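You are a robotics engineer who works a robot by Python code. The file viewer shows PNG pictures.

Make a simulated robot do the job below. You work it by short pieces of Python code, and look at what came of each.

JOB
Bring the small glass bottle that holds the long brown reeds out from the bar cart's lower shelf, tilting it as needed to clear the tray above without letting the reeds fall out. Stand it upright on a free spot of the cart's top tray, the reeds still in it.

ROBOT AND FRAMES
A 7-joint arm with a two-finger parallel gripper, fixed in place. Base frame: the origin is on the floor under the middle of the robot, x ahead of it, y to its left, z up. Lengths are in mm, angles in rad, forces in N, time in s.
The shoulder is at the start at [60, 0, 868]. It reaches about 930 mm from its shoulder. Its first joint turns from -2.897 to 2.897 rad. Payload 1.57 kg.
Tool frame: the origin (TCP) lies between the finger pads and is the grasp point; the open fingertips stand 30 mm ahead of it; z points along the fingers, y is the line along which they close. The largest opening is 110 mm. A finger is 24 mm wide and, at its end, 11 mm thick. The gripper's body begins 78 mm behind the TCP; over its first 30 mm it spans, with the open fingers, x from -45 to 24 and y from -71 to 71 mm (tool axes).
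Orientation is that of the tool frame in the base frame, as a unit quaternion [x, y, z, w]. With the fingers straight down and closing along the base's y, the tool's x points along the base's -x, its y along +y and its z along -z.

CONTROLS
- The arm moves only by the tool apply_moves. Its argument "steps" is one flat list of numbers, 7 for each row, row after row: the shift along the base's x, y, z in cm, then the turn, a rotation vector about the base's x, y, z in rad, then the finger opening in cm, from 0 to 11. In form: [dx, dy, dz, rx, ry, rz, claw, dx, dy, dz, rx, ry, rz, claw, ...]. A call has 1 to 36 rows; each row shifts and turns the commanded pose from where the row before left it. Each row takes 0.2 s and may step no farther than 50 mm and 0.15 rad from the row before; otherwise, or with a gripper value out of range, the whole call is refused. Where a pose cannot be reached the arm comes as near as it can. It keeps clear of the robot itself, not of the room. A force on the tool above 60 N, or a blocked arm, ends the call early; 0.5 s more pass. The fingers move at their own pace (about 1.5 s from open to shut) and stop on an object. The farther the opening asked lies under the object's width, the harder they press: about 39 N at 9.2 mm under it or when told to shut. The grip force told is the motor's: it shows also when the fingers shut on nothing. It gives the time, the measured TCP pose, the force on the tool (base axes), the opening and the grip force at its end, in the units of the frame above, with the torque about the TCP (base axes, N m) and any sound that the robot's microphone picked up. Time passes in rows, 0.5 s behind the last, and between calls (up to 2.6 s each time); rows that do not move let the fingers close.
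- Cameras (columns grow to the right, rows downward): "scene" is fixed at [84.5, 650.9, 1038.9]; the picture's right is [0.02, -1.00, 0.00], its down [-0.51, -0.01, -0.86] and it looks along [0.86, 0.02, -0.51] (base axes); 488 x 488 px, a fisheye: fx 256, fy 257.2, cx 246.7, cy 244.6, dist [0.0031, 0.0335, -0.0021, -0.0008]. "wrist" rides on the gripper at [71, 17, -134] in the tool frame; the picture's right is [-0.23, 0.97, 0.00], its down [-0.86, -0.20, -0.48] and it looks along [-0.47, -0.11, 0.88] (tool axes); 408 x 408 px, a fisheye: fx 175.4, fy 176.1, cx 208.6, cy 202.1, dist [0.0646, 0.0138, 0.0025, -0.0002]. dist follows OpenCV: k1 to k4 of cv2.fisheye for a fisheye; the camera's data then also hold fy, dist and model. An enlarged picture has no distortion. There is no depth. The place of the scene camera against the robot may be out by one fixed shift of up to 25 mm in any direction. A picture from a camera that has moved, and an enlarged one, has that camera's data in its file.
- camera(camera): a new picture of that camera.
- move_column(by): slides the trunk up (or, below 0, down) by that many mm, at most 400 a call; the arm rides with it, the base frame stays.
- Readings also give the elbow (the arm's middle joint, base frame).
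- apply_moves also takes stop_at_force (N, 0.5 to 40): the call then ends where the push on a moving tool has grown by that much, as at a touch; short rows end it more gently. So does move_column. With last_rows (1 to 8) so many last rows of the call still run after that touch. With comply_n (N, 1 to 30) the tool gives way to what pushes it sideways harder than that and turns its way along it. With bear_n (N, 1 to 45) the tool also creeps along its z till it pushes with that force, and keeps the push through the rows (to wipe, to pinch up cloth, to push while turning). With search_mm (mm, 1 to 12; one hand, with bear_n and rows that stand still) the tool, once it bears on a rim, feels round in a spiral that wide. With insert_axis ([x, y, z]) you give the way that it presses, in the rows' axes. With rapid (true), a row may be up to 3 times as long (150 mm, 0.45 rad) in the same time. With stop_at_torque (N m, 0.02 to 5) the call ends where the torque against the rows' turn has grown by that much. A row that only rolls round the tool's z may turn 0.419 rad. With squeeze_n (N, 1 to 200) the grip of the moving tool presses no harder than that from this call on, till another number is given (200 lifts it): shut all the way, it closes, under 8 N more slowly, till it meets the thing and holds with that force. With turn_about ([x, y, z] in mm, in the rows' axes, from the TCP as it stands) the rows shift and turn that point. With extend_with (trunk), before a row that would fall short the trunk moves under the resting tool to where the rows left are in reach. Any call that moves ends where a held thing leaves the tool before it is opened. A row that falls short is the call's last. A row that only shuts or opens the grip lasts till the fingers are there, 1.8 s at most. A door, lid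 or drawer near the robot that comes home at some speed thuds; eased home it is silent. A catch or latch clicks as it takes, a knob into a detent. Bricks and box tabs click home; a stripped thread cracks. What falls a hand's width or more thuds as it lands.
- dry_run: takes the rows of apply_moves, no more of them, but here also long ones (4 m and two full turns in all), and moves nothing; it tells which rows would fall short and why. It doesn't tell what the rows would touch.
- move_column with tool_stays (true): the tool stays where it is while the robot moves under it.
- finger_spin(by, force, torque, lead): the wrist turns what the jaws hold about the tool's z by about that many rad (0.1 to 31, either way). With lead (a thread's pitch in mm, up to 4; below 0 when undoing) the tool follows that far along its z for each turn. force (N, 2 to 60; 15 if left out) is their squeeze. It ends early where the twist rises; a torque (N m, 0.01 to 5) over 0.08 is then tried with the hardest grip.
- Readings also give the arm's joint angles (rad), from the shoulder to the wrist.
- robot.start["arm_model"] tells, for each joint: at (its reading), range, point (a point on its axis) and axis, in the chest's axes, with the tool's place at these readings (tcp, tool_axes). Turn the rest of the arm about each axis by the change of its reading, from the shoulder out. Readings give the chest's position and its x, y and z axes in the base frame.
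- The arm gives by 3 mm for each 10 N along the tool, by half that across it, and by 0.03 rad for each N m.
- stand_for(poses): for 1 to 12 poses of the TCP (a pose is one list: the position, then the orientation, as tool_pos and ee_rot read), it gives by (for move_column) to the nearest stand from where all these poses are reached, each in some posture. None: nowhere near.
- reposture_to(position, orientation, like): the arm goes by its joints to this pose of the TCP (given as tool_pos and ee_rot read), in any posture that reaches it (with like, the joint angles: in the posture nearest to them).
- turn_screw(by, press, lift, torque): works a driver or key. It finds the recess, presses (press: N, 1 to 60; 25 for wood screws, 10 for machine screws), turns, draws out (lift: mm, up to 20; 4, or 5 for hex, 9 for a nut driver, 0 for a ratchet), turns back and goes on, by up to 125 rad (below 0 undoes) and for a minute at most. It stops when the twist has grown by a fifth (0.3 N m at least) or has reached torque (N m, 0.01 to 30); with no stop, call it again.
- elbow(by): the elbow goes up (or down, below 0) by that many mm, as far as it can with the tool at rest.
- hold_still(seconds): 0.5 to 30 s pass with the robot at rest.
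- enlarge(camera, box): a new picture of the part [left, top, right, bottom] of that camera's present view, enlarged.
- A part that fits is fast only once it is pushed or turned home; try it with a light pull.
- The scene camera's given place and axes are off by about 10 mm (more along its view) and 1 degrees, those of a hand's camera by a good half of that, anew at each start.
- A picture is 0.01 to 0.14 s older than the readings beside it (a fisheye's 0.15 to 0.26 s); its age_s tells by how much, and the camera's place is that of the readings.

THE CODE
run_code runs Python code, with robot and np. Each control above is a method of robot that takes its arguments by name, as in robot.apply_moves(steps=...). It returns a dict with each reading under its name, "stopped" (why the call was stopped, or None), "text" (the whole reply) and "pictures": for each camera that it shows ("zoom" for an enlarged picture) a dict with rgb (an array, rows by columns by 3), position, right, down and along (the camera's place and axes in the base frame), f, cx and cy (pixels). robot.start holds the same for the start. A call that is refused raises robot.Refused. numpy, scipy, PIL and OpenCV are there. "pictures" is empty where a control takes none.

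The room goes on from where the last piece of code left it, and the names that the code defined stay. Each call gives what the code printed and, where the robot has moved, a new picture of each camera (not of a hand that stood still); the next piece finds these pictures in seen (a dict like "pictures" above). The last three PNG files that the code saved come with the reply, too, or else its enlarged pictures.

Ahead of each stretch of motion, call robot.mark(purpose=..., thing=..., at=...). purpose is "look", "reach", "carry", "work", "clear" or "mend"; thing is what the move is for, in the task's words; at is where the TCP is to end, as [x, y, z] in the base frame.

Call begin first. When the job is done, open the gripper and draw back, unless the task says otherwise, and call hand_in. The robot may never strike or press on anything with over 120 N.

Request:
begin()

```text
The code runs in /workdir/runs/start0.
time_s: 0.0
tool_pos: [193.8, 398.6, 993.1]
ee_rot: [0.001, 1.0, 0.0, 0.0]
ft_force: [-0.1, 0.2, 0.7]
moment: [-0.05, 0.03, -0.05]
opening: 110.4
gripper_force: 0.0
joint angles: [-1.244, -0.035, 0.18, 1.358, 0.0, 1.639, 1.244]
elbow: [76.2, 50.4, 1172.6]
trunk travel left (down, up): [-275.0, 315.0]
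chest position: [1.3, 0.0, 868.5]
chest axes: [[1.0, -0.0002, 0.0], [0.0002, 1.0, -0.0001], [0.0, 0.0001, 1.0]]
at 0 s; pictures: scene, wrist
```

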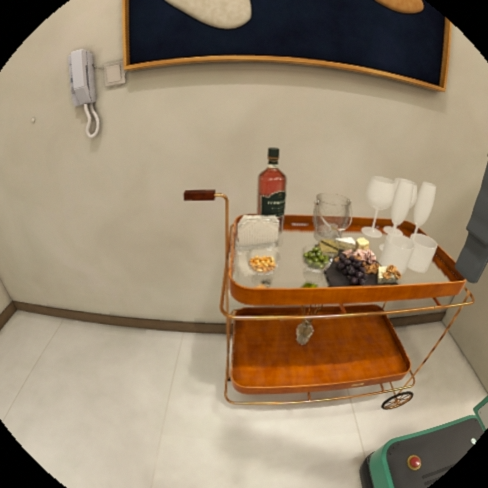

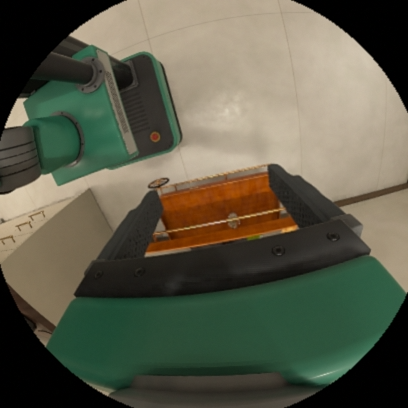

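```python
import numpy as np, cv2
from PIL import Image
print(robot.start.keys())
print(robot.start['arm_model'])
for k,v in robot.start['pictures'].items():
    print(k,{a:b for a,b in v.items() if a!='rgb'})
z1=robot.enlarge(camera='scene',box=[210,140,480,410])
z2=robot.enlarge(camera='scene',box=[265,275,345,355])
z3=robot.enlarge(camera='wrist',box=[150,140,300,290])
for z in (z1,z2,z3):
    print(z['text'])
    print({a:b for a,b in z['pictures']['zoom'].items() if a!='rgb'}, z['pictures']['zoom']['rgb'].shape)
```

```text
dict_keys(['stopped', 'text', 'time_s', 'tool_pos', 'ee_rot', 'ft_force', 'moment', 'opening', 'gripper_force', 'joint angles', 'elbow', 'trunk travel left (down, up)', 'chest position', 'chest axes', 'pictures', 'arm_model'])
{'at': [-1.24477, -0.03508, 0.18047, 1.35769, 0.00017, 1.63852, 1.24477], 'range': [[-2.86234, 2.86234], [-1.46608, 2.05949], [-0.45379, 1.65806], [0.03491, 2.56563], [-1.46608, 1.46608], [-2.00713, 2.00713], [-3.00197, 3.00197]], 'point': [[60.0, -0.1, -164.0], [60.0, -0.1, 0.1], [58.3, -5.3, 156.4], [77.3, 50.9, 305.8], [170.1, 325.4, 362.6], [194.8, 398.4, 367.8], [194.8, 398.4, 297.8]], 'axis': [[0.0, 0.0001, -1.0], [-0.9473, 0.3203, 0.0001], [-0.9473, 0.3203, 0.0001], [-0.9473, 0.3203, 0.0001], [0.0216, 0.0642, -0.9977], [-0.9473, 0.3204, 0.0001], [-0.0001, 0.0001, -1.0]], 'slides': [False, False, False, False, False, False, False], 'tcp': [194.8, 398.4, 124.8], 'tool_axes': [[-1.0, 0.0001, 0.0001], [0.0001, 1.0, 0.0001], [-0.0001, 0.0001, -1.0]]}
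scene {'position': array([  84.5,  650.9, 1038.9]), 'right': array([ 0.0245, -0.9997,  0.    ]), 'down': array([-0.5074, -0.0124, -0.8616]), 'along': array([ 0.8614,  0.0211, -0.5075]), 'f': 256.0, 'cx': 246.7, 'cy': 244.6, 'fy': 257.2, 'dist': array([ 0.0031,  0.0335, -0.0021, -0.0008]), 'model': 'fisheye', 'age_s': 0.21}
wrist {'position': array([ 123.6,  414.3, 1125.6]), 'right': array([2.279e-01, 9.737e-01, 1.000e-04]), 'down': array([ 0.8552, -0.2003,  0.4781]), 'along': array([ 0.4656, -0.1089, -0.8783]), 'f': 175.4, 'cx': 208.6, 'cy': 202.1, 'fy': 176.1, 'dist': array([ 0.0646,  0.0138,  0.0025, -0.0002]), 'model': 'fisheye', 'age_s': 0.219}
1.15 times; it has an f, cx and cy of its own
{'position': array([  84.5,  650.9, 1038.9]), 'right': array([ 0.0245, -0.9997,  0.    ]), 'down': array([-0.5074, -0.0124, -0.8616]), 'along': array([ 0.8614,  0.0211, -0.5075]), 'f': 294.4, 'cx': 48.9, 'cy': 176.3, 'age_s': 0.21} (488, 488, 3)
5.27 times; it has an f, cx and cy of its own
{'position': array([  84.5,  650.9, 1038.9]), 'right': array([ 0.0245, -0.9997,  0.    ]), 'down': array([-0.5074, -0.0124, -0.8616]), 'along': array([ 0.8614,  0.0211, -0.5075]), 'f': 1348.5, 'cx': -94.9, 'cy': -160.9, 'age_s': 0.21} (488, 488, 3)
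2.39 times; it has an f, cx and cy of its own
{'position': array([ 123.6,  414.3, 1125.6]), 'right': array([2.279e-01, 9.737e-01, 1.000e-04]), 'down': array([ 0.8552, -0.2003,  0.4781]), 'along': array([ 0.4656, -0.1089, -0.8783]), 'f': 418.7, 'cx': 154.7, 'cy': 165.1, 'age_s': 0.219} (408, 408, 3)
at 0 s; pictures: 002_zoom.png, 003_zoom.png, 004_zoom.png
```

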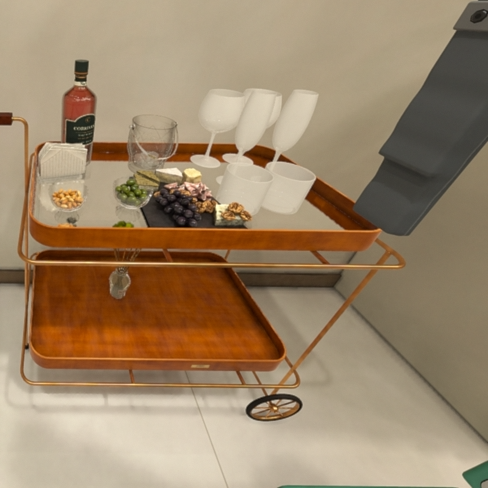

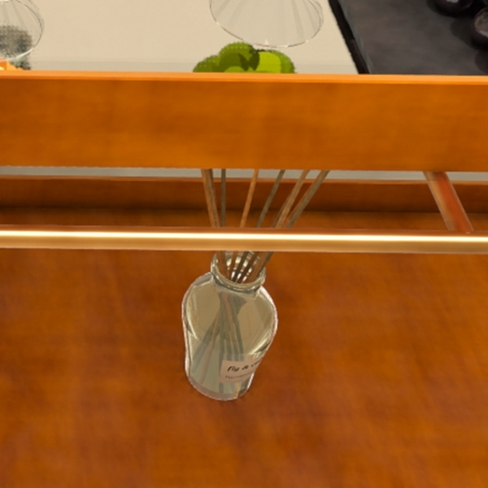

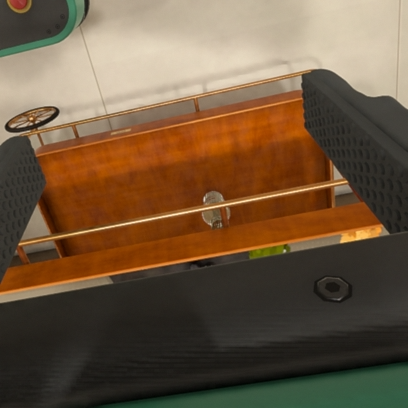

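```python
def ray(p,u,v):
    if 'dist' in p and p.get('model')=='fisheye':
        K=np.array([[p['f'],0,p['cx']],[0,p['fy'],p['cy']],[0,0,1.]])
        xd=(u-p['cx'])/p['f']; yd=(v-p['cy'])/p['fy']; rd=np.hypot(xd,yd)
        k=p['dist']; th=rd
        for i in range(30):
            f=th*(1+k[0]*th**2+k[1]*th**4+k[2]*th**6+k[3]*th**8)-rd
            df=1+3*k[0]*th**2+5*k[1]*th**4+7*k[2]*th**6+9*k[3]*th**8
            th-=f/df
        d=np.array([xd/rd*np.sin(th),yd/rd*np.sin(th),np.cos(th)])
    else:
        d=np.array([(u-p['cx'])/p['f'],(v-p['cy'])/p['f'],1.])
    w=d[0]*np.array(p['right'])+d[1]*np.array(p['down'])+d[2]*np.array(p['along'])
    return np.array(p['position'],float), w/np.linalg.norm(w)
def proj(p,P):
    q=np.array(P,float)-p['position']
    x,y,z=q@p['right'],q@p['down'],q@p['along']
    if p.get('model')=='fisheye':
        r=np.hypot(x,y); th=np.arctan2(r,z);k=p['dist']
        td=th*(1+k[0]*th**2+k[1]*th**4+k[2]*th**6+k[3]*th**8)
        return np.array([p['cx']+p['f']*td*x/r,p['cy']+p['fy']*td*y/r])
    return np.array([p['cx']+p['f']*x/z,p['cy']+p['f']*y/z])
def tri(*rays):
    A=np.zeros((3,3));b=np.zeros(3)
    for o,d in rays:
        M=np.eye(3)-np.outer(d,d);A+=M;b+=M@o
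    P=np.linalg.solve(A,b)
    return P.round(1),[round(float(np.linalg.norm(np.cross(P-o,d))),1) for o,d in rays]
def onz(r,z):
    o,d=r; return (o+d*(z-o[2])/d[2]).round(1)
def onx(r,x):
    o,d=r; return (o+d*(x-o[0])/d[0]).round(1)
def zoom(cam,box,name=None,scale=2):
    z=robot.enlarge(camera=cam,box=box)['pictures']['zoom']
    if name:
        im=Image.fromarray(z['rgb']).resize((z['rgb'].shape[1]*scale,z['rgb'].shape[0]*scale),Image.LANCZOS); im.save(name)
    return z
Z1=z1['pictures']['zoom'];Z2=z2['pictures']['zoom'];Z3=z3['pictures']['zoom']
S0=robot.start['pictures']['scene'];W0=robot.start['pictures']['wrist']
Z4=zoom('scene',[220,190,350,320],'a.png')
Z5=zoom('scene',[340,170,480,310],'b.png')
Z6=zoom('wrist',[195,185,265,255],'c.png')
print(tri(ray(Z2,238,275),ray(Z3,218,213)))
```

```text
(array([731.5, 433.6, 303.1]), [9.5, 9.5])
at 0 s; pictures: a.png, b.png, c.png
```

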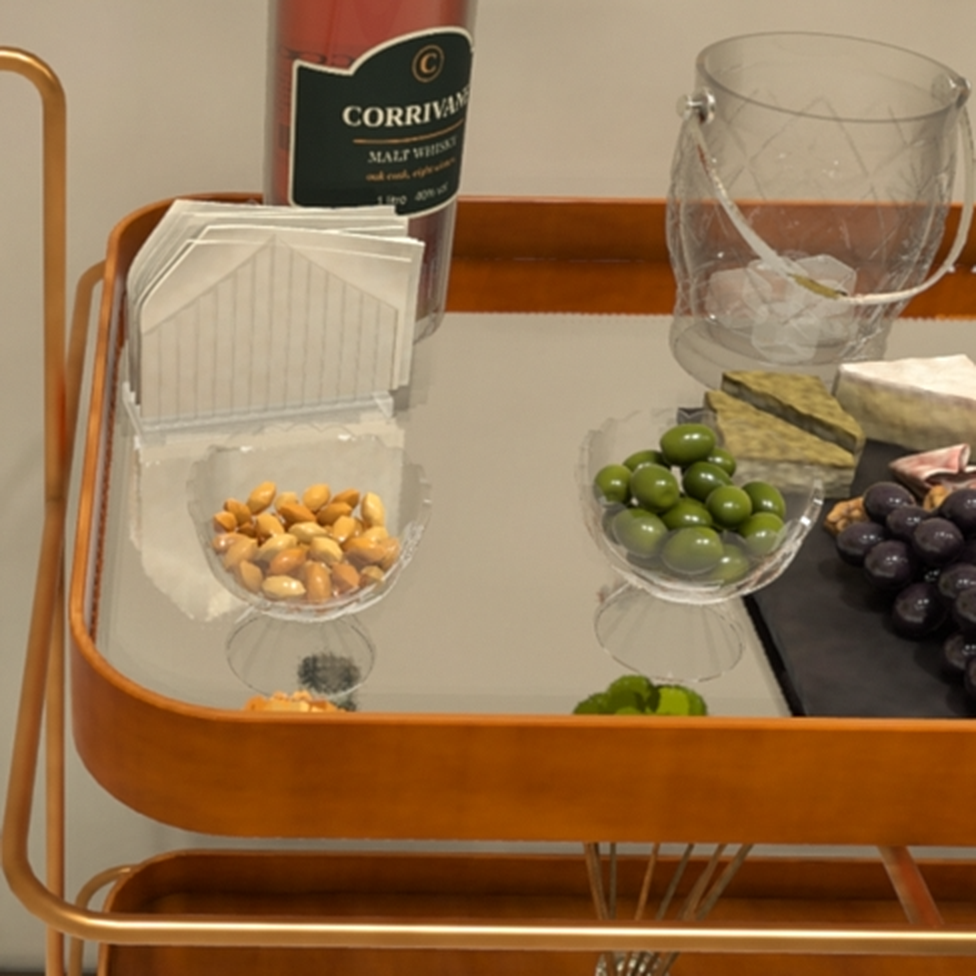

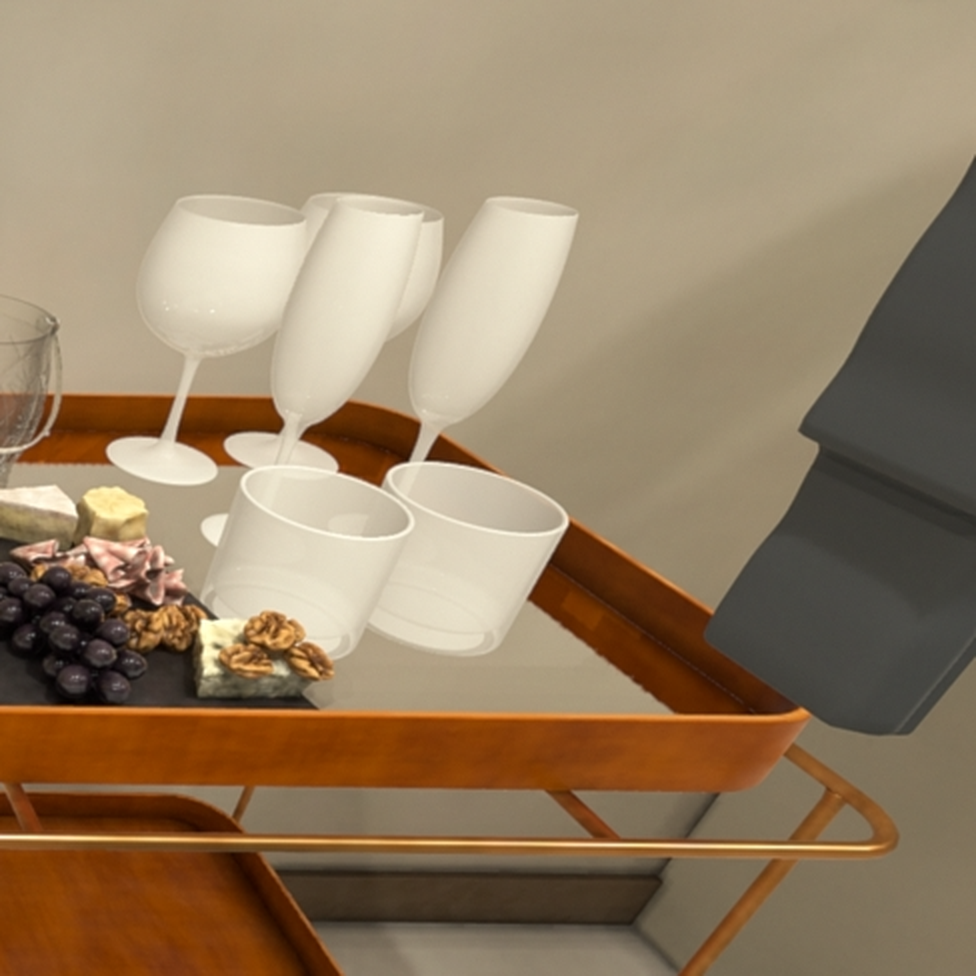

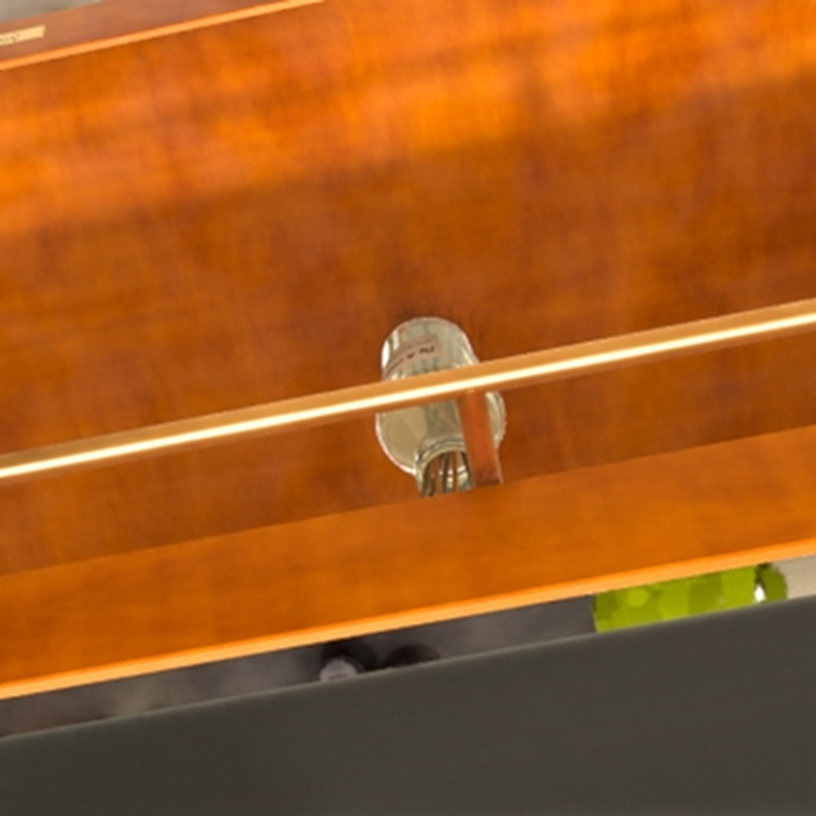

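```python
print('plate',tri(ray(Z1,200,366),ray(Z3,121,131)))
print('hub',tri(ray(Z1,274,407),ray(Z3,32,119)))
print('crossbar',tri(ray(Z2,461,235),ray(Z6,470/2,385/2)))
print('label',tri(ray(Z2,238,368),ray(Z6,410/2,357/2)))
print('neck',tri(ray(Z2,238,272),ray(Z6,443/2,468/2)))
print('button',tri(ray(S0,414,462),ray(W0,155,137)))
print('low cross L',tri(ray(Z1,133,384),ray(Z3,195,97)))
print('low cross R',tri(ray(Z1,244,385),ray(Z3,74,125)))
Z7=zoom('scene',[350,380,488,488],'a.png')
Z8=zoom('wrist',[100,70,220,200],'b.png')
Z9=zoom('wrist',[140,190,300,270],'c.png')
print(proj(S0,[193.8,398.6+55,963]),proj(S0,[193.8,398.6-55,963]))
```

```text
plate (array([528.4, 236.6, 161.2]), [7.6, 7.6])
hub (array([531. , -66.4, -84. ]), [11.6, 11.6])
crossbar (array([482.1, 432.6, 618.4]), [1.5, 1.5])
label (array([761.8, 416.8, 181.1]), [0.8, 0.8])
neck (array([785.5, 422.1, 258. ]), [0.5, 0.5])
button (array([187.1, 104.2, 159.8]), [14.8, 14.8])
low cross L (array([482. , 433.7, 157.6]), [5.6, 5.6])
low cross R (array([502.8, 113.6, 117.3]), [8.3, 8.3])
[510.93065072 261.04340085] [568.2129382 258.9298066]
at 0 s; pictures: a.png, b.png, c.png
```

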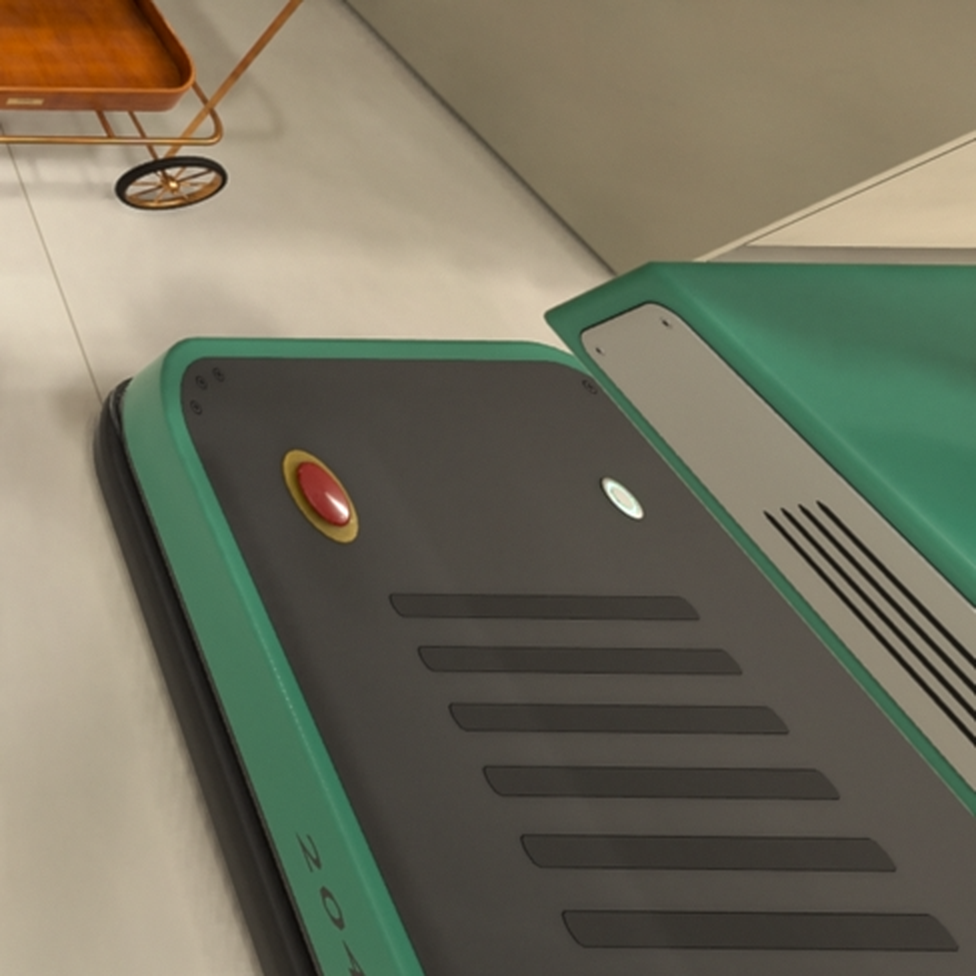

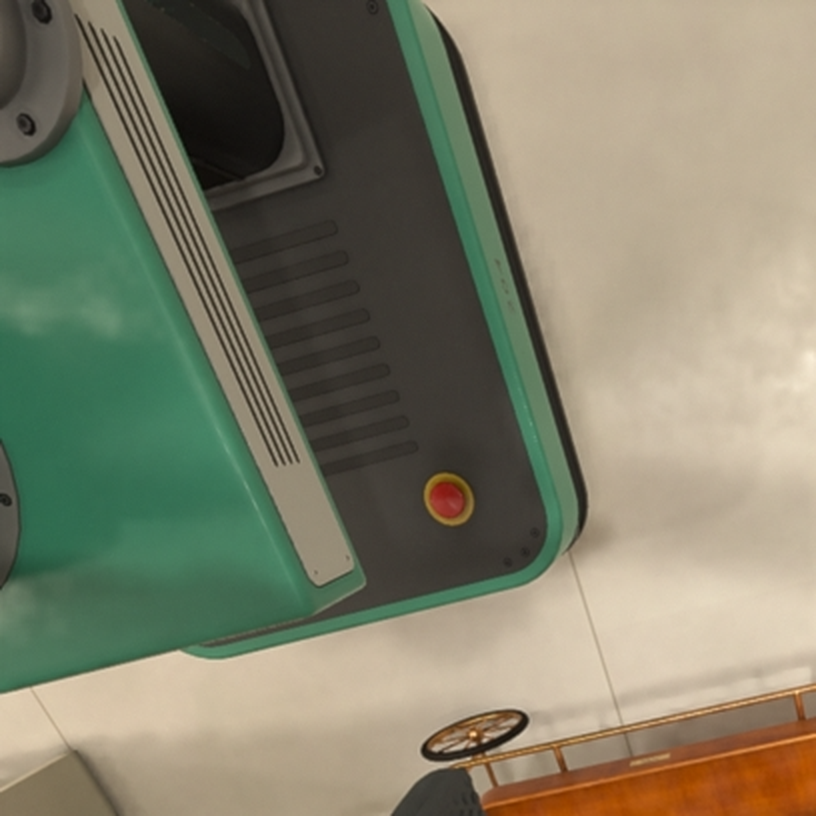

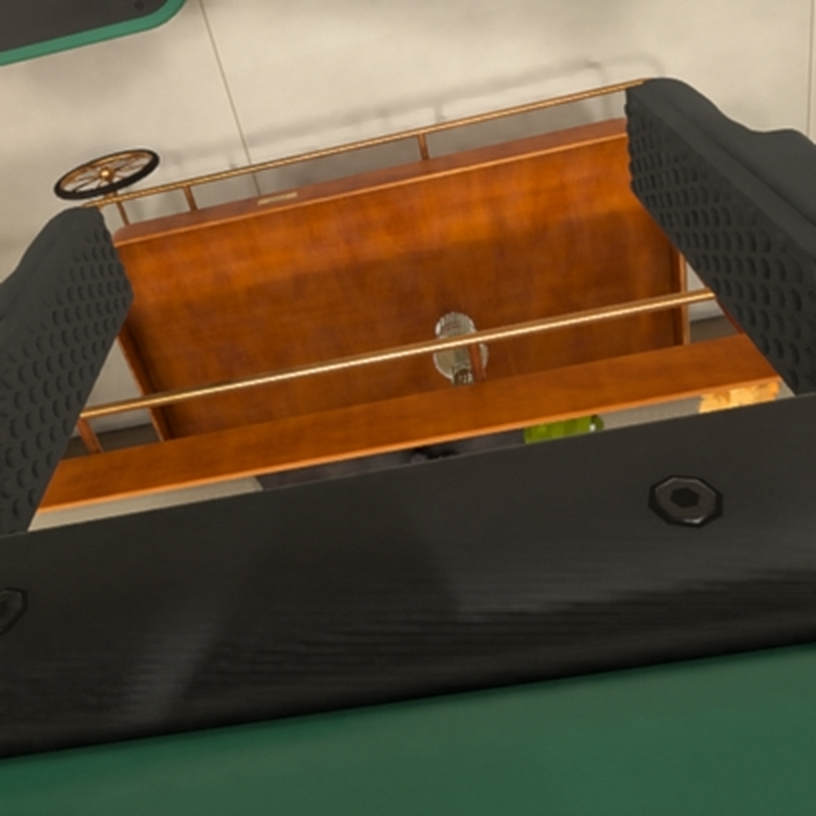

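```python
Za=zoom('scene',[400,205,488,293],'a.png')
Zb=zoom('scene',[340,360,430,450],'b.png')
Zc=zoom('wrist',[140,140,215,215],'c.png')
for P in ([181.8,464.6,963],[205.8,464.6,963],[181.8,453.6,963],[205.8,453.6,963]):
    print(P,proj(Za,P)*2)
```

```text
[181.8, 464.6, 963] [1365.07896442  681.5856821 ]
[205.8, 464.6, 963] [1018.15259733  516.64427836]
[181.8, 453.6, 963] [1508.55149501  683.76106553]
[205.8, 453.6, 963] [1139.68241206  518.22002563]
at 0 s; pictures: a.png, b.png, c.png
```

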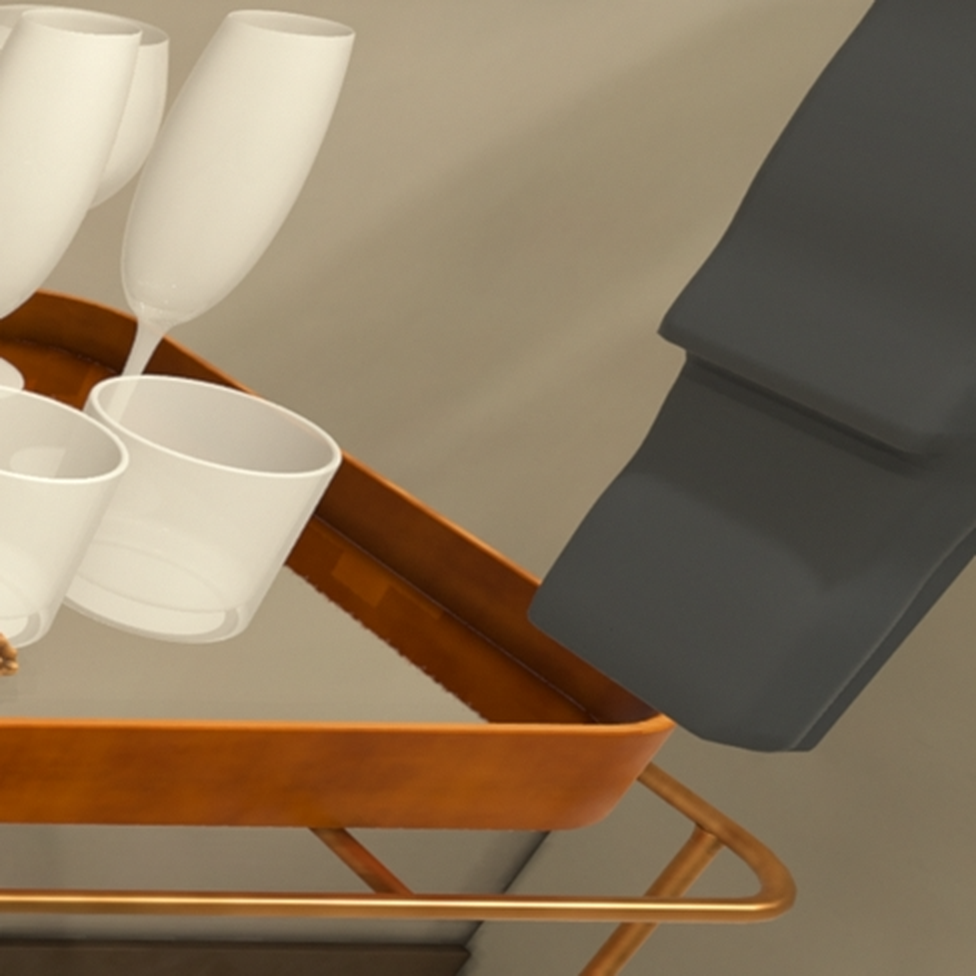

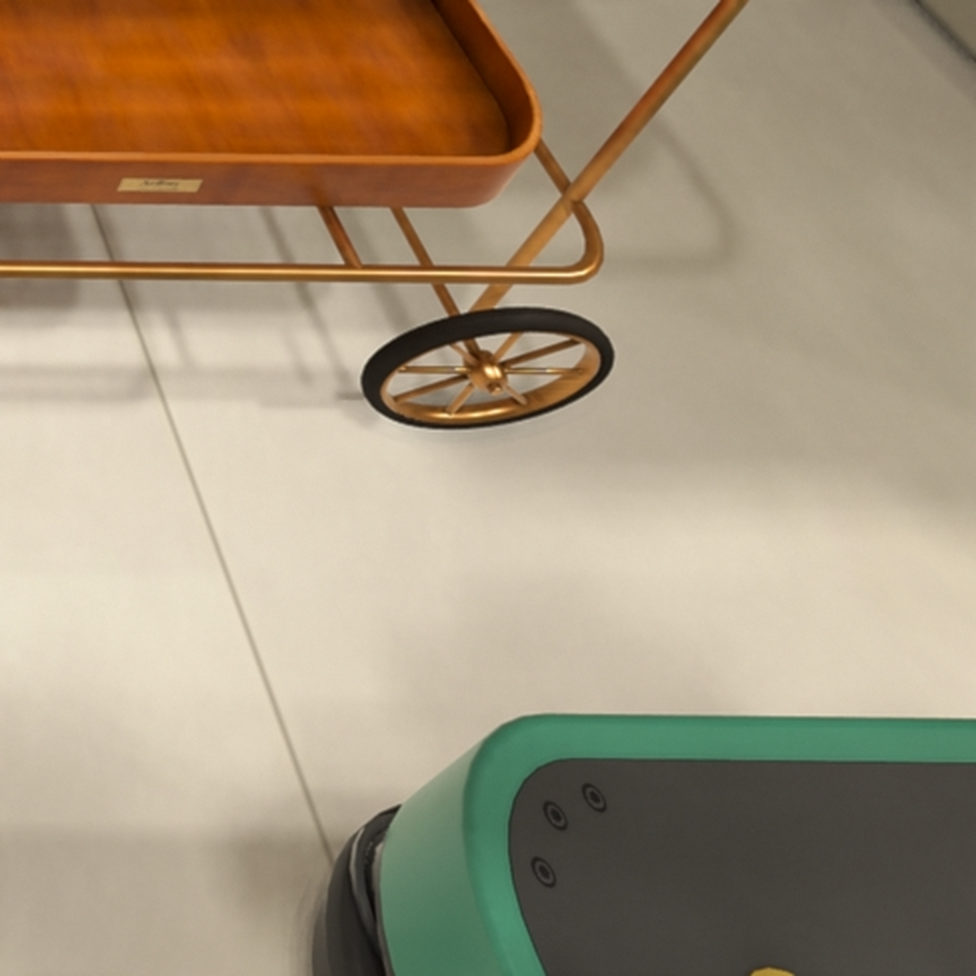

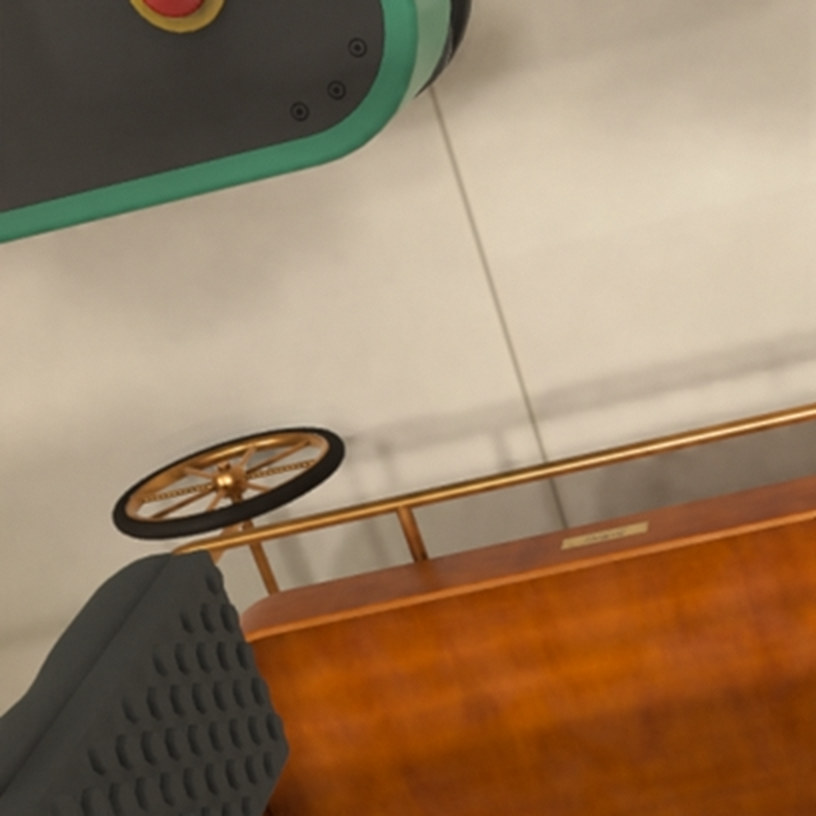

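```python
Zd=zoom('scene',[100,310,270,480],'a.png')
Ze=zoom('wrist',[235,60,385,210],'b.png')
Zf=zoom('wrist',[225,155,305,235],'c.png')
```

```text
at 0 s; pictures: a.png, b.png, c.png
```

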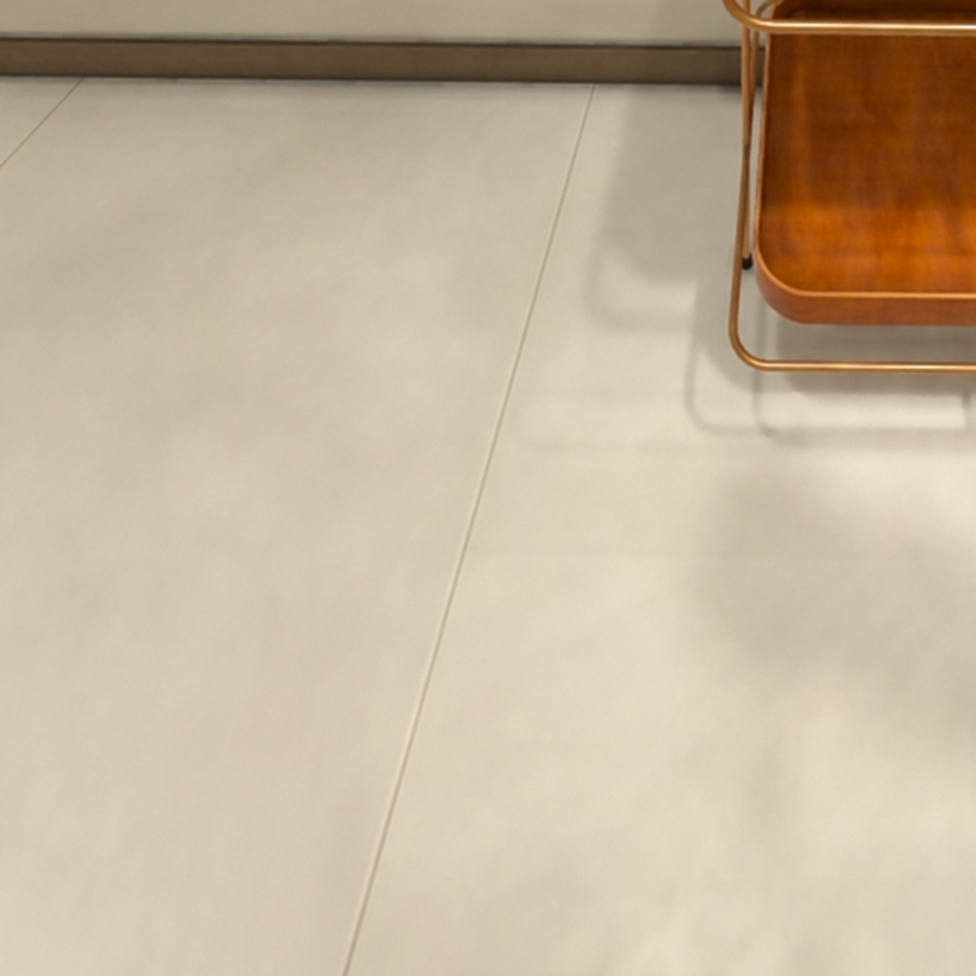

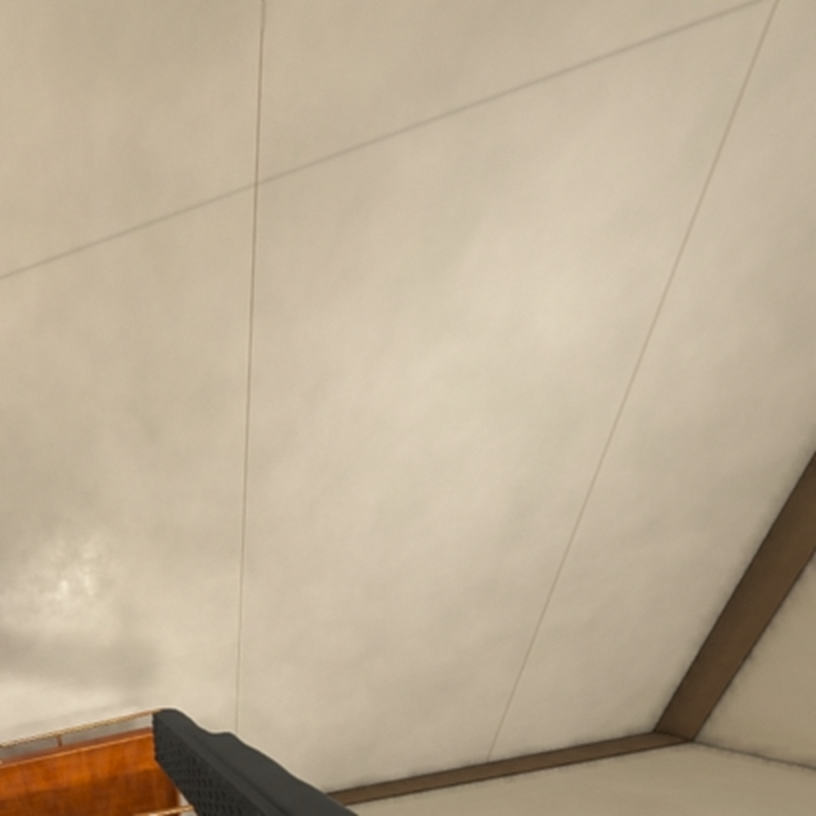

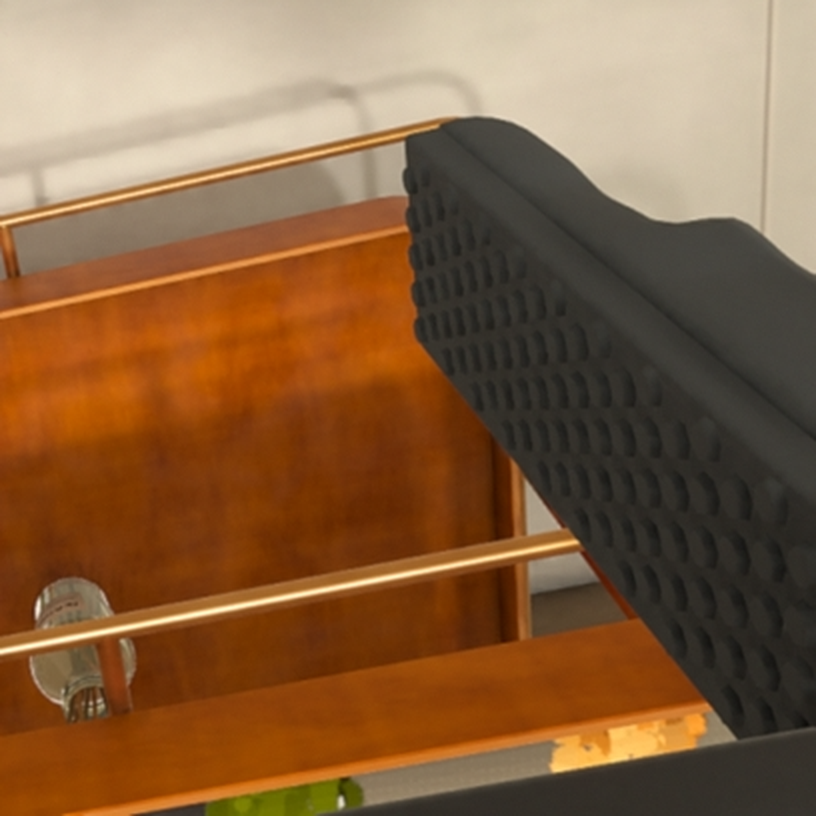

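```python
from scipy.optimize import least_squares
from scipy.spatial.transform import Rotation as Rot
def R2(p,u,v): return ray(p,(u-0.5)/2,(v-0.5)/2)
pairs={
's1':(R2(Zb,594,797),R2(Zc,299,111)),
's2':(R2(Zb,555,815),R2(Zc,336,90)),
's3':(R2(Zb,543,872),R2(Zc,357,47)),
'hub':(R2(Zb,490,374),R2(Zc,227,481)),
'plate':(R2(Zb,160,185),R2(Zc,605,535)),
'lowR':(R2(Zb,358,270),R2(Zc,402,504)),
'c1':(R2(Z7,667,322),R2(Z8,316,572)),
'c2':(R2(Z7,600,350),R2(Z8,347,558)),
'btn':(R2(Z7,320,496),R2(Z8,449,499)),
'cross':(ray(Z2,463,240),R2(Z6,468,380)),
'crossR':(R2(Za,418,906),R2(Z9,82,415)),
'label':(ray(Z2,238,368),R2(Z6,410,357)),
'neck':(ray(Z2,238,272),R2(Z6,443,468)),
'lowL':(ray(Z1,133,384),R2(Z9,421,131)),
}
floorpts={'g3':(R2(Zd,84,79),R2(Ze,490,761)),'corner':(ray(S0,17,309),R2(Ze,654,731))}
lines=[([R2(Zb,95,208),R2(Zb,330,860)],[R2(Zc,433,92),R2(Zc,565,525)]),
       ([R2(Zd,594,86),R2(Zd,346,974)],[R2(Ze,263,2),R2(Ze,237,730)])]
def cS(r,x): return r[0]+x[0:3], Rot.from_rotvec(x[3:6]).apply(r[1])
def cW(r,x): return r[0]+x[6:9], Rot.from_rotvec(x[9:12]).apply(r[1])
def tri_(*rays):
    A=np.zeros((3,3));b=np.zeros(3)
    for o,d in rays:
        M=np.eye(3)-np.outer(d,d);A+=M;b+=M@o
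    return np.linalg.solve(A,b)
def oz(r,z): o,d=r; return o+d*(z-o[2])/d[2]
def res(x):
    r=list(x[0:3]/14)+list(x[3:6]/0.012)+list(x[6:9]/4)+list(x[9:12]/0.007)
    for k,(a,b) in pairs.items():
        a=cS(a,x);b=cW(b,x);n=np.cross(a[1],b[1]);n/=np.linalg.norm(n)
        r.append((a[0]-b[0])@n/(1.0 if k not in('label','neck','lowL','cross','crossR') else 2.5))
    for k,(a,b) in floorpts.items():
        r+=list((oz(cS(a,x),0)-oz(cW(b,x),0))[:2]/(6 if k=='g3' else 20))
    for A,B in lines:
        a0,a1=[oz(cS(q,x),0) for q in A]; t=(a1-a0)/np.linalg.norm(a1-a0); n=np.array([-t[1],t[0],0])
        for q in B: r.append((oz(cW(q,x),0)-a0)@n/1.5)
    o,d=cS(R2(Za,630,690),x); P=np.array([193.8,464.6,963])
    r+=list(np.cross(P-o,d)/3)
    return np.array(r)
sol=least_squares(res,np.zeros(12),x_scale=[10]*3+[.01]*3+[10]*3+[.01]*3)
X=sol.x;print(X.round(4));print(sol.fun.round(1))
for k,(a,b) in {**pairs,**floorpts}.items(): print(k,tri(cS(a,X),cW(b,X)))
for A,B in lines: print([oz(cS(q,X),0).round() for q in A],[oz(cW(q,X),0).round() for q in B])
```

```text
[-2.36440e+01 -4.65170e+00  2.99124e+01 -9.00000e-03 -7.80000e-03
 -1.14000e-02  1.79720e+00  1.40630e+00 -4.06870e+00 -2.10000e-03
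  2.00000e-04  2.70000e-03]
[-1.7 -0.3  2.1 -0.8 -0.6 -1.   0.4  0.4 -1.  -0.3  0.   0.4  0.4  0.
  0.  -0.9  0.1  0.7  0.2  0.  -0.4  0.2 -1.  -0.   0.6  0.2 -0.3 -0.4
  0.2  0.8  0.5  0.3 -0.4 -0.2 -0.3 -0.2 -0.1]
s1 (array([239.1, 169. , 256. ]), [0.2, 0.2])
s2 (array([233.8, 189.1, 255.5]), [0.0, 0.0])
s3 (array([217.7, 205. , 255.2]), [0.0, 0.0])
hub (array([468.4,  -6.9,  71.3]), [0.4, 0.4])
plate (array([476.7, 255.2, 270.6]), [0.0, 0.0])
lowR (array([445.8, 149.6, 245.1]), [0.4, 0.4])
c1 (array([165.1, 194.3, 686.8]), [0.1, 0.1])
c2 (array([165.8, 192.6, 643.5]), [0.0, 0.0])
btn (array([169. , 133.9, 256.6]), [0.2, 0.2])
cross (array([438.4, 431. , 673.9]), [0.2, 0.2])
crossR (array([433. , 157.8, 682.4]), [1.2, 1.2])
label (array([687.2, 417.3, 288. ]), [0.0, 0.0])
neck (array([706.8, 422.4, 359.2]), [0.8, 0.8])
lowL (array([443.8, 431.4, 245. ]), [0.3, 0.3])
g3 (array([ 942.7, 1794.4,    3.1]), [0.9, 0.9])
corner (array([ 975.3, 2324.5,  -33. ]), [3.4, 3.4])
[array([600., 180.,   0.]), array([270., 180.,   0.])] [array([280., 179.,   0.]), array([575., 179.,   0.])]
[array([947., 989.,   0.]), array([144., 980.,   0.])] [array([-593.,  973.,    0.]), array([650., 986.,   0.])]
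at 0 s; pictures: none, as the robot has not moved
```

```python
def S(p,u,v,s=2): return cS(R2(p,u,v) if s==2 else ray(p,u,v),X)
def W(p,u,v,s=2): return cW(R2(p,u,v) if s==2 else ray(p,u,v),X)
for x in (465,470,475):
    print('x',x,'low rim top',onx(S(Zb,160,157),x),'low bottom',onx(S(Zb,160,205),x+3),'top rim',onx(S(Z4,500,718),x),'top bottom',onx(S(Z4,500,840),x+3))
    print('   wrist: top rim',onx(W(Z6,400,622),x),'top bottom',onx(W(Z6,400,500),x+3),'low rim',onx(W(Zc,605,562),x))
print('rail',onx(S(Z4,600,935),436),onx(S(Za,400,908),436), onx(W(Z6,400,400),436))
for z in (245,250,255,260):
    print(z,'bottle base front',onz(S(Z2,220,400,1),z),onz(W(Z6,425,318),z))
for z in (685,695):
    print('--',z)
    for n,(p,u,v) in {'nut foot':(Z4,300,652),'olive foot':(Z4,670,635),'napkinL':(Z4,135,440),'napkinR':(Z4,400,420),'bucket':(Z4,770,350),'whisky':(Z4,350,320),'slate FL':(Z4,795,715),'slateBL':(Z4,680,410),'slate FR':(Z5,318,708),'slateBR':(Z5,205,605),'tumbler1 front':(Z5,290,665),'tumbler2 front':(Z5,455,655),'tumbler2 c':(Z5,437,625),'tray right edge':(Za,400,640),'tray right edge2':(Za,600,722),'tray back':(Z4,550,262),'wine':(Z5,162,460),'wine2':(Z5,280,455)}.items():
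        print(n,onz(S(p,u,v),z))
for z in (730,):
    for n,(p,u,v) in {'rimL':(Z4,75,600),'rimL2':(Z4,108,260),'rimback':(Z4,550,198),'rimR':(Za,450,520),'rimR2':(Za,250,390),'front':(Za,500,725)}.items(): print(n,onz(S(p,u,v),z))
```

```text
x 465 low rim top [465.  273.8 321.4] low bottom [468.  257.9 266.5] top rim [465.  559.1 732. ] top bottom [468.  553.9 681.6]
   wrist: top rim [465.  400.6 735.5] top bottom [468.  405.9 682.4] low rim [465.  263.1 332.6]
x 470 low rim top [470.  269.2 312.2] low bottom [473.  253.1 256.6] top rim [470.  558.  727.8] top bottom [473.  552.8 676.9]
   wrist: top rim [470.  400.4 729.8] top bottom [473.  405.8 676. ] low rim [470.  260.8 321. ]
x 475 low rim top [475.  264.6 302.9] low bottom [478.  248.3 246.8] top rim [475.  557.  723.7] top bottom [478.  551.6 672.1]
   wrist: top rim [475.  400.2 724.1] top bottom [478.  405.7 669.6] low rim [475.  258.6 309.3]
rail [436.  528.5 675.5] [436.  157.7 676.6] [436.  411.6 680.4]
245 bottle base front [694.2 422.9 245. ] [693.6 429.2 245. ]
250 bottle base front [690.4 424.3 250. ] [690.4 429.1 250. ]
255 bottle base front [686.5 425.6 255. ] [687.2 429.  255. ]
260 bottle base front [682.7 427.  260. ] [683.9 428.9 260. ]
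-- 685
nut foot [555.  611.8 685. ]
olive foot [567.9 480.7 685. ]
napkinL [695.7 674.8 685. ]
napkinR [715.3 563.  685. ]
bucket [783.4 388.  685. ]
whisky [807.4 578.4 685. ]
slate FL [525.3 448.5 685. ]
slateBL [727.2 441.6 685. ]
slate FR [526.7 248.7 685. ]
slateBR [625.  263.2 685. ]
tumbler1 front [564.8 243.1 685. ]
tumbler2 front [576.9 140.1 685. ]
tumbler2 c [607.1 130.6 685. ]
tray right edge [580.2  46.3 685. ]
tray right edge2 [527.8   9.4 685. ]
tray back [874.  473.9 685. ]
wine [826.4 200.5 685. ]
wine2 [838.2 101.7 685. ]
-- 695
nut foot [542.1 612.7 695. ]
olive foot [554.7 485.  695. ]
napkinL [679.1 674.1 695. ]
napkinR [698.2 565.2 695. ]
bucket [764.5 394.7 695. ]
whisky [787.9 580.2 695. ]
slate FL [513.2 453.7 695. ]
slateBL [709.8 446.9 695. ]
slate FR [514.6 259.  695. ]
slateBR [610.3 273.2 695. ]
tumbler1 front [551.7 253.6 695. ]
tumbler2 front [563.4 153.3 695. ]
tumbler2 c [592.9 144.  695. ]
tray right edge [566.7  62.  695. ]
tray right edge2 [515.6  26.  695. ]
tray back [852.8 478.4 695. ]
wine [806.5 212.1 695. ]
wine2 [817.9 115.9 695. ]
rimL [522.1 686.6 730. ]
rimL2 [774.4 689.7 730. ]
rimback [850.  482.7 730. ]
rimR [605.5  26.4 730. ]
rimR2 [724.8  26.1 730. ]
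front [470.6 121.  730. ]
at 0 s; pictures: none, as the robot has not moved
```

```python
AM=robot.start['arm_model']
q0=np.array(AM['at']);rng=np.array(AM['range']);PT=np.array(AM['point']);AX=np.array(AM['axis']);AX/=np.linalg.norm(AX,axis=1)[:,None]
def fk(q,cz=868.5):
    R=np.eye(3);t=np.zeros(3);pts=[]
    for i in range(7):
        pts.append(R@PT[i]+t)
        Ri=Rot.from_rotvec(AX[i]*(q[i]-q0[i])).as_matrix()
        t=t+R@(PT[i]-Ri@PT[i]);R=R@Ri
    off=np.array([0,0,cz])
    return R@np.array(AM['tcp'])+t+off, R@np.array(AM['tool_axes']).T, np.array(pts)+off
RD=Rot.from_quat([0,1,0,0])
def ori(yaw,pitch,tilt=0):
    # pitch: degrees under the horizontal; tilt about base x (positive: top toward -y)
    return Rot.from_euler('x',tilt,degrees=True)*Rot.from_euler('z',yaw,degrees=True)*Rot.from_euler('y',-(90-pitch),degrees=True)*RD
def ik(p,R,cz,qs):
    def r(q):
        a,b,_=fk(q,cz)
        return np.r_[a-p,300*Rot.from_matrix(b@R.as_matrix().T).as_rotvec(),0.3*(q-qs)]
    s=least_squares(r,np.clip(qs,rng[:,0]+1e-3,rng[:,1]-1e-3),bounds=(rng[:,0],rng[:,1]))
    return s.x,np.linalg.norm(s.fun[:6])
np.set_printoptions(suppress=True,linewidth=160)
q=q0.copy()
for p,o,cz in [((340,430,900),(30,30,0),868),((340,430,625),(30,30,0),594),((480,380,450),(30,30,0),594),((620,375,375),(30,30,0),594),((707,424,320),(30,30,0),594),((600,424,385),(30,30,35),594),((470,424,385),(30,30,35),594),((330,440,385),(30,30,35),594),((330,440,385),(30,30,-35),594),((330,440,500),(30,30,0),594),((330,440,840),(30,30,0),594),((420,260,840),(20,30,0),594),((520,105,830),(10,30,0),594),((520,105,745),(10,30,0),594),((520,105,745),(10,30,0),730),((520,105,745),(10,30,0),868),((420,90,830),(10,30,0),594)]:
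    q,e=ik(np.array(p,float),ori(*o),cz,q)
    pts=fk(q,cz)[2]
    print(p,o,cz,'err %.1f'%e,q.round(2),'J3',pts[2].round(),'J4',pts[3].round(),'J6',pts[5].round())
print(robot.stand_for(poses=[[707,424,320]+list(ori(30,30).as_quat()),[330,440,385]+list(ori(30,30,35).as_quat()),[520,105,745]+list(ori(10,30).as_quat())])['text'])
print(robot.stand_for(poses=[[707,424,320]+list(ori(30,30).as_quat())])['text'])
```

```text
(340, 430, 900) (30, 30, 0) 868 err 0.0 [-1.44 -0.29  0.44  1.95  0.77  0.16  0.42] J3 [  54.  -44. 1018.] J4 [  62.   16. 1167.] J6 [ 158.  325. 1021.]
(340, 430, 625) (30, 30, 0) 594 err 0.0 [-1.44 -0.29  0.45  1.95  0.77  0.16  0.42] J3 [ 54. -44. 744.] J4 [ 62.  16. 893.] J6 [158. 325. 746.]
(480, 380, 450) (30, 30, 0) 594 err 0.0 [-0.94  0.    0.66  1.88  0.38 -0.38  0.37] J3 [ 60.  -0. 750.] J4 [134. 101. 851.] J6 [298. 275. 571.]
(620, 375, 375) (30, 30, 0) 594 err 0.0 [-0.64  0.45  0.61  1.47  0.11 -0.43  0.1 ] J3 [115.  40. 735.] J4 [239. 133. 779.] J6 [438. 270. 496.]
(707, 424, 320) (30, 30, 0) 594 err 0.0 [-0.61  0.91  0.45  1.03  0.08 -0.29  0.07] J3 [161.  71. 690.] J4 [293. 163. 687.] J6 [525. 319. 441.]
(600, 424, 385) (30, 30, 35) 594 err 0.0 [-0.62  0.59  0.66  1.42 -0.15 -0.94  0.39] J3 [131.  51. 724.] J4 [262. 143. 737.] J6 [418. 268. 424.]
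(470, 424, 385) (30, 30, 35) 594 err 0.0 [-0.98  0.26  1.02  1.54  0.53 -1.02  1.03] J3 [ 83.  33. 745.] J4 [172. 166. 754.] J6 [288. 268. 424.]
(330, 440, 385) (30, 30, 35) 594 err 0.0 [-1.51  0.12  1.33  1.46  1.15 -0.68  1.65] J3 [ 61.  18. 749.] J4 [ 71. 178. 731.] J6 [148. 284. 424.]
(330, 440, 385) (30, 30, -35) 594 err 0.0 [-1.51  0.2   0.89  1.38  0.9   0.33  0.23] J3 [ 62.  30. 747.] J4 [ 72. 186. 787.] J6 [148. 424. 545.]
(330, 440, 500) (30, 30, 0) 594 err 0.0 [-1.47 -0.31  0.94  1.75  0.78 -0.02  0.63] J3 [ 55. -47. 743.] J4 [ 67.  75. 848.] J6 [148. 335. 621.]
(330, 440, 840) (30, 30, 0) 594 err 0.0 [-1.51 -0.3   0.44  1.34  1.03  0.57 -0.09] J3 [ 57. -46. 743.] J4 [ 61.  12. 893.] J6 [148. 335. 961.]
(420, 260, 840) (20, 30, 0) 594 err 0.0 [-1.08 -0.69  0.47  1.64  0.8   0.63 -0.12] J3 [ 14. -88. 715.] J4 [ 15. -85. 876.] J6 [222. 188. 961.]
(520, 105, 830) (10, 30, 0) 594 err 0.0 [-0.31 -0.72  0.5   1.68  0.14  0.64 -0.02] J3 [-38. -31. 712.] J4 [-36. -31. 873.] J6 [313.  68. 951.]
(520, 105, 745) (10, 30, 0) 594 err 0.0 [-0.3  -0.81  0.6   1.87  0.12  0.43  0.01] J3 [-48. -34. 702.] J4 [-45. -33. 863.] J6 [313.  68. 866.]
(520, 105, 745) (10, 30, 0) 730 err 0.0 [-0.3  -0.83  0.78  2.07  0.11  0.08  0.05] J3 [-51. -34. 835.] J4 [-24. -26. 993.] J6 [313.  68. 866.]
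(520, 105, 745) (10, 30, 0) 868 err 0.0 [-0.3  -0.69  1.05  2.06  0.11 -0.33  0.1 ] J3 [-35. -29. 989.] J4 [  52.   -3. 1122.] J6 [313.  68. 866.]
(420, 90, 830) (10, 30, 0) 594 err 0.0 [-0.54 -1.04  0.5   1.86  0.44  0.75 -0.12] J3 [-56. -70. 673.] J4 [-97. -95. 826.] J6 [213.  53. 951.]
by: -200.0
by: -200.0
at 0 s; pictures: scene, wrist
```

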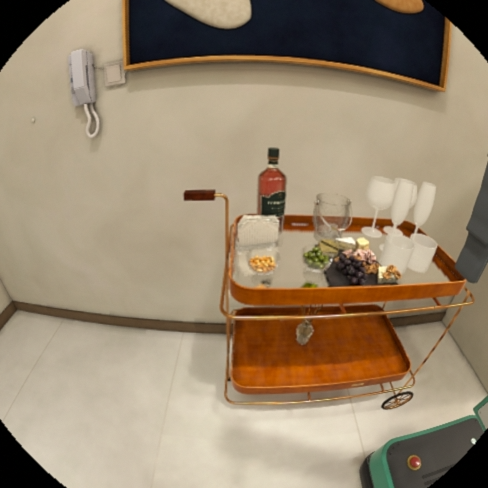

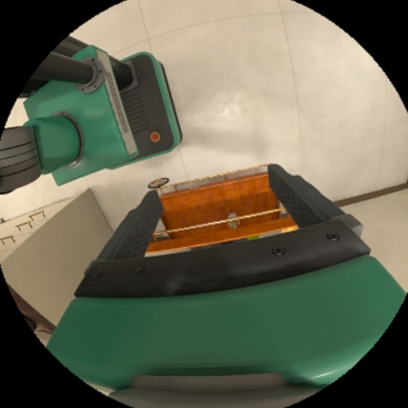

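```python
from scipy.interpolate import CubicSpline, PchipInterpolator
from scipy.spatial.transform import RotationSpline, Slerp
cur={'p':np.array(robot.start['tool_pos'],float),'R':Rot.from_quat(robot.start['ee_rot'])}
def path(wps,vmax=35,wmax=0.10,start=None,nmin=3,ease=True):
    st=start or (cur['p'],cur['R'])
    P=np.array([st[0]]+[w[0] for w in wps],float);Rs=Rot.concatenate([st[1]]+[w[1] for w in wps])
    d=[max(np.linalg.norm(P[i+1]-P[i])/vmax,(Rs[i+1]*Rs[i].inv()).magnitude()/wmax,1e-3) for i in range(len(P)-1)]
    s=np.r_[0,np.cumsum(d)]
    rv=(Rs*Rs[0].inv()).as_rotvec()
    fp=PchipInterpolator(s,P);fr=PchipInterpolator(s,rv)
    ramp=min(3.0,s[-1]) if ease else 1e-6
    n=max(nmin,int(np.ceil(s[-1]+ramp)))
    t=(np.arange(n*20)+0.5)/20
    v=np.minimum(1,np.minimum(t,n-t)/ramp);c=np.r_[0,np.cumsum(v)];c=c/c[-1]*s[-1]
    ss=c[::20]
    return [(fp(x),Rot.from_rotvec(fr(x))*Rs[0]) for x in ss]
def rows(pp,claw):
    out=[];n=len(pp)-1
    cl=np.full(n,claw) if np.isscalar(claw) else claw
    for i in range(n):
        out+=list((pp[i+1][0]-pp[i][0])/10)+list((pp[i+1][1]*pp[i][1].inv()).as_rotvec())+[float(cl[i])]
    return [float(x) for x in out]
def upd(r):
    cur['p']=np.array(r['tool_pos'],float);cur['R']=Rot.from_quat(r['ee_rot']);cur['r']=r
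    print(r['text'])
ppA=path([((330,320,900),ori(15,30))])
print(len(ppA)-1)
print(robot.dry_run(steps=rows(ppA,11))['text'])
q=q0.copy()
for p,R in ppA[::3]:
    q,e=ik(p,R,868.5,q);print(p.round(),q.round(2),round(e,1))
```

```text
14
would fall short: row 7, 8, 9, 10, 11, 12, 13 (row 7: joint 3, 5 at its end (1 is at the shoulder); short by 12.0 mm and 0.07 rad; another posture of the arm reaches the last pose; with extend_with the robot looks for a place from which the rows are in reach)
[194. 399. 993.] [-1.25 -0.04  0.18  1.36 -0.    1.64  1.25] 0.0
[212. 388. 980.] [-1.46  0.29 -0.23  1.48  1.47  1.43 -0.04] 3.5
[250. 366. 955.] [-1.51  0.02 -0.15  1.83  1.06  1.09  0.38] 0.0
[287. 345. 930.] [-1.56 -0.13 -0.08  2.1   1.03  0.73  0.48] 0.0
[322. 325. 906.] [-1.58 -0.21  0.01  2.32  1.05  0.37  0.59] 0.0
at 0 s; pictures: scene, wrist
```

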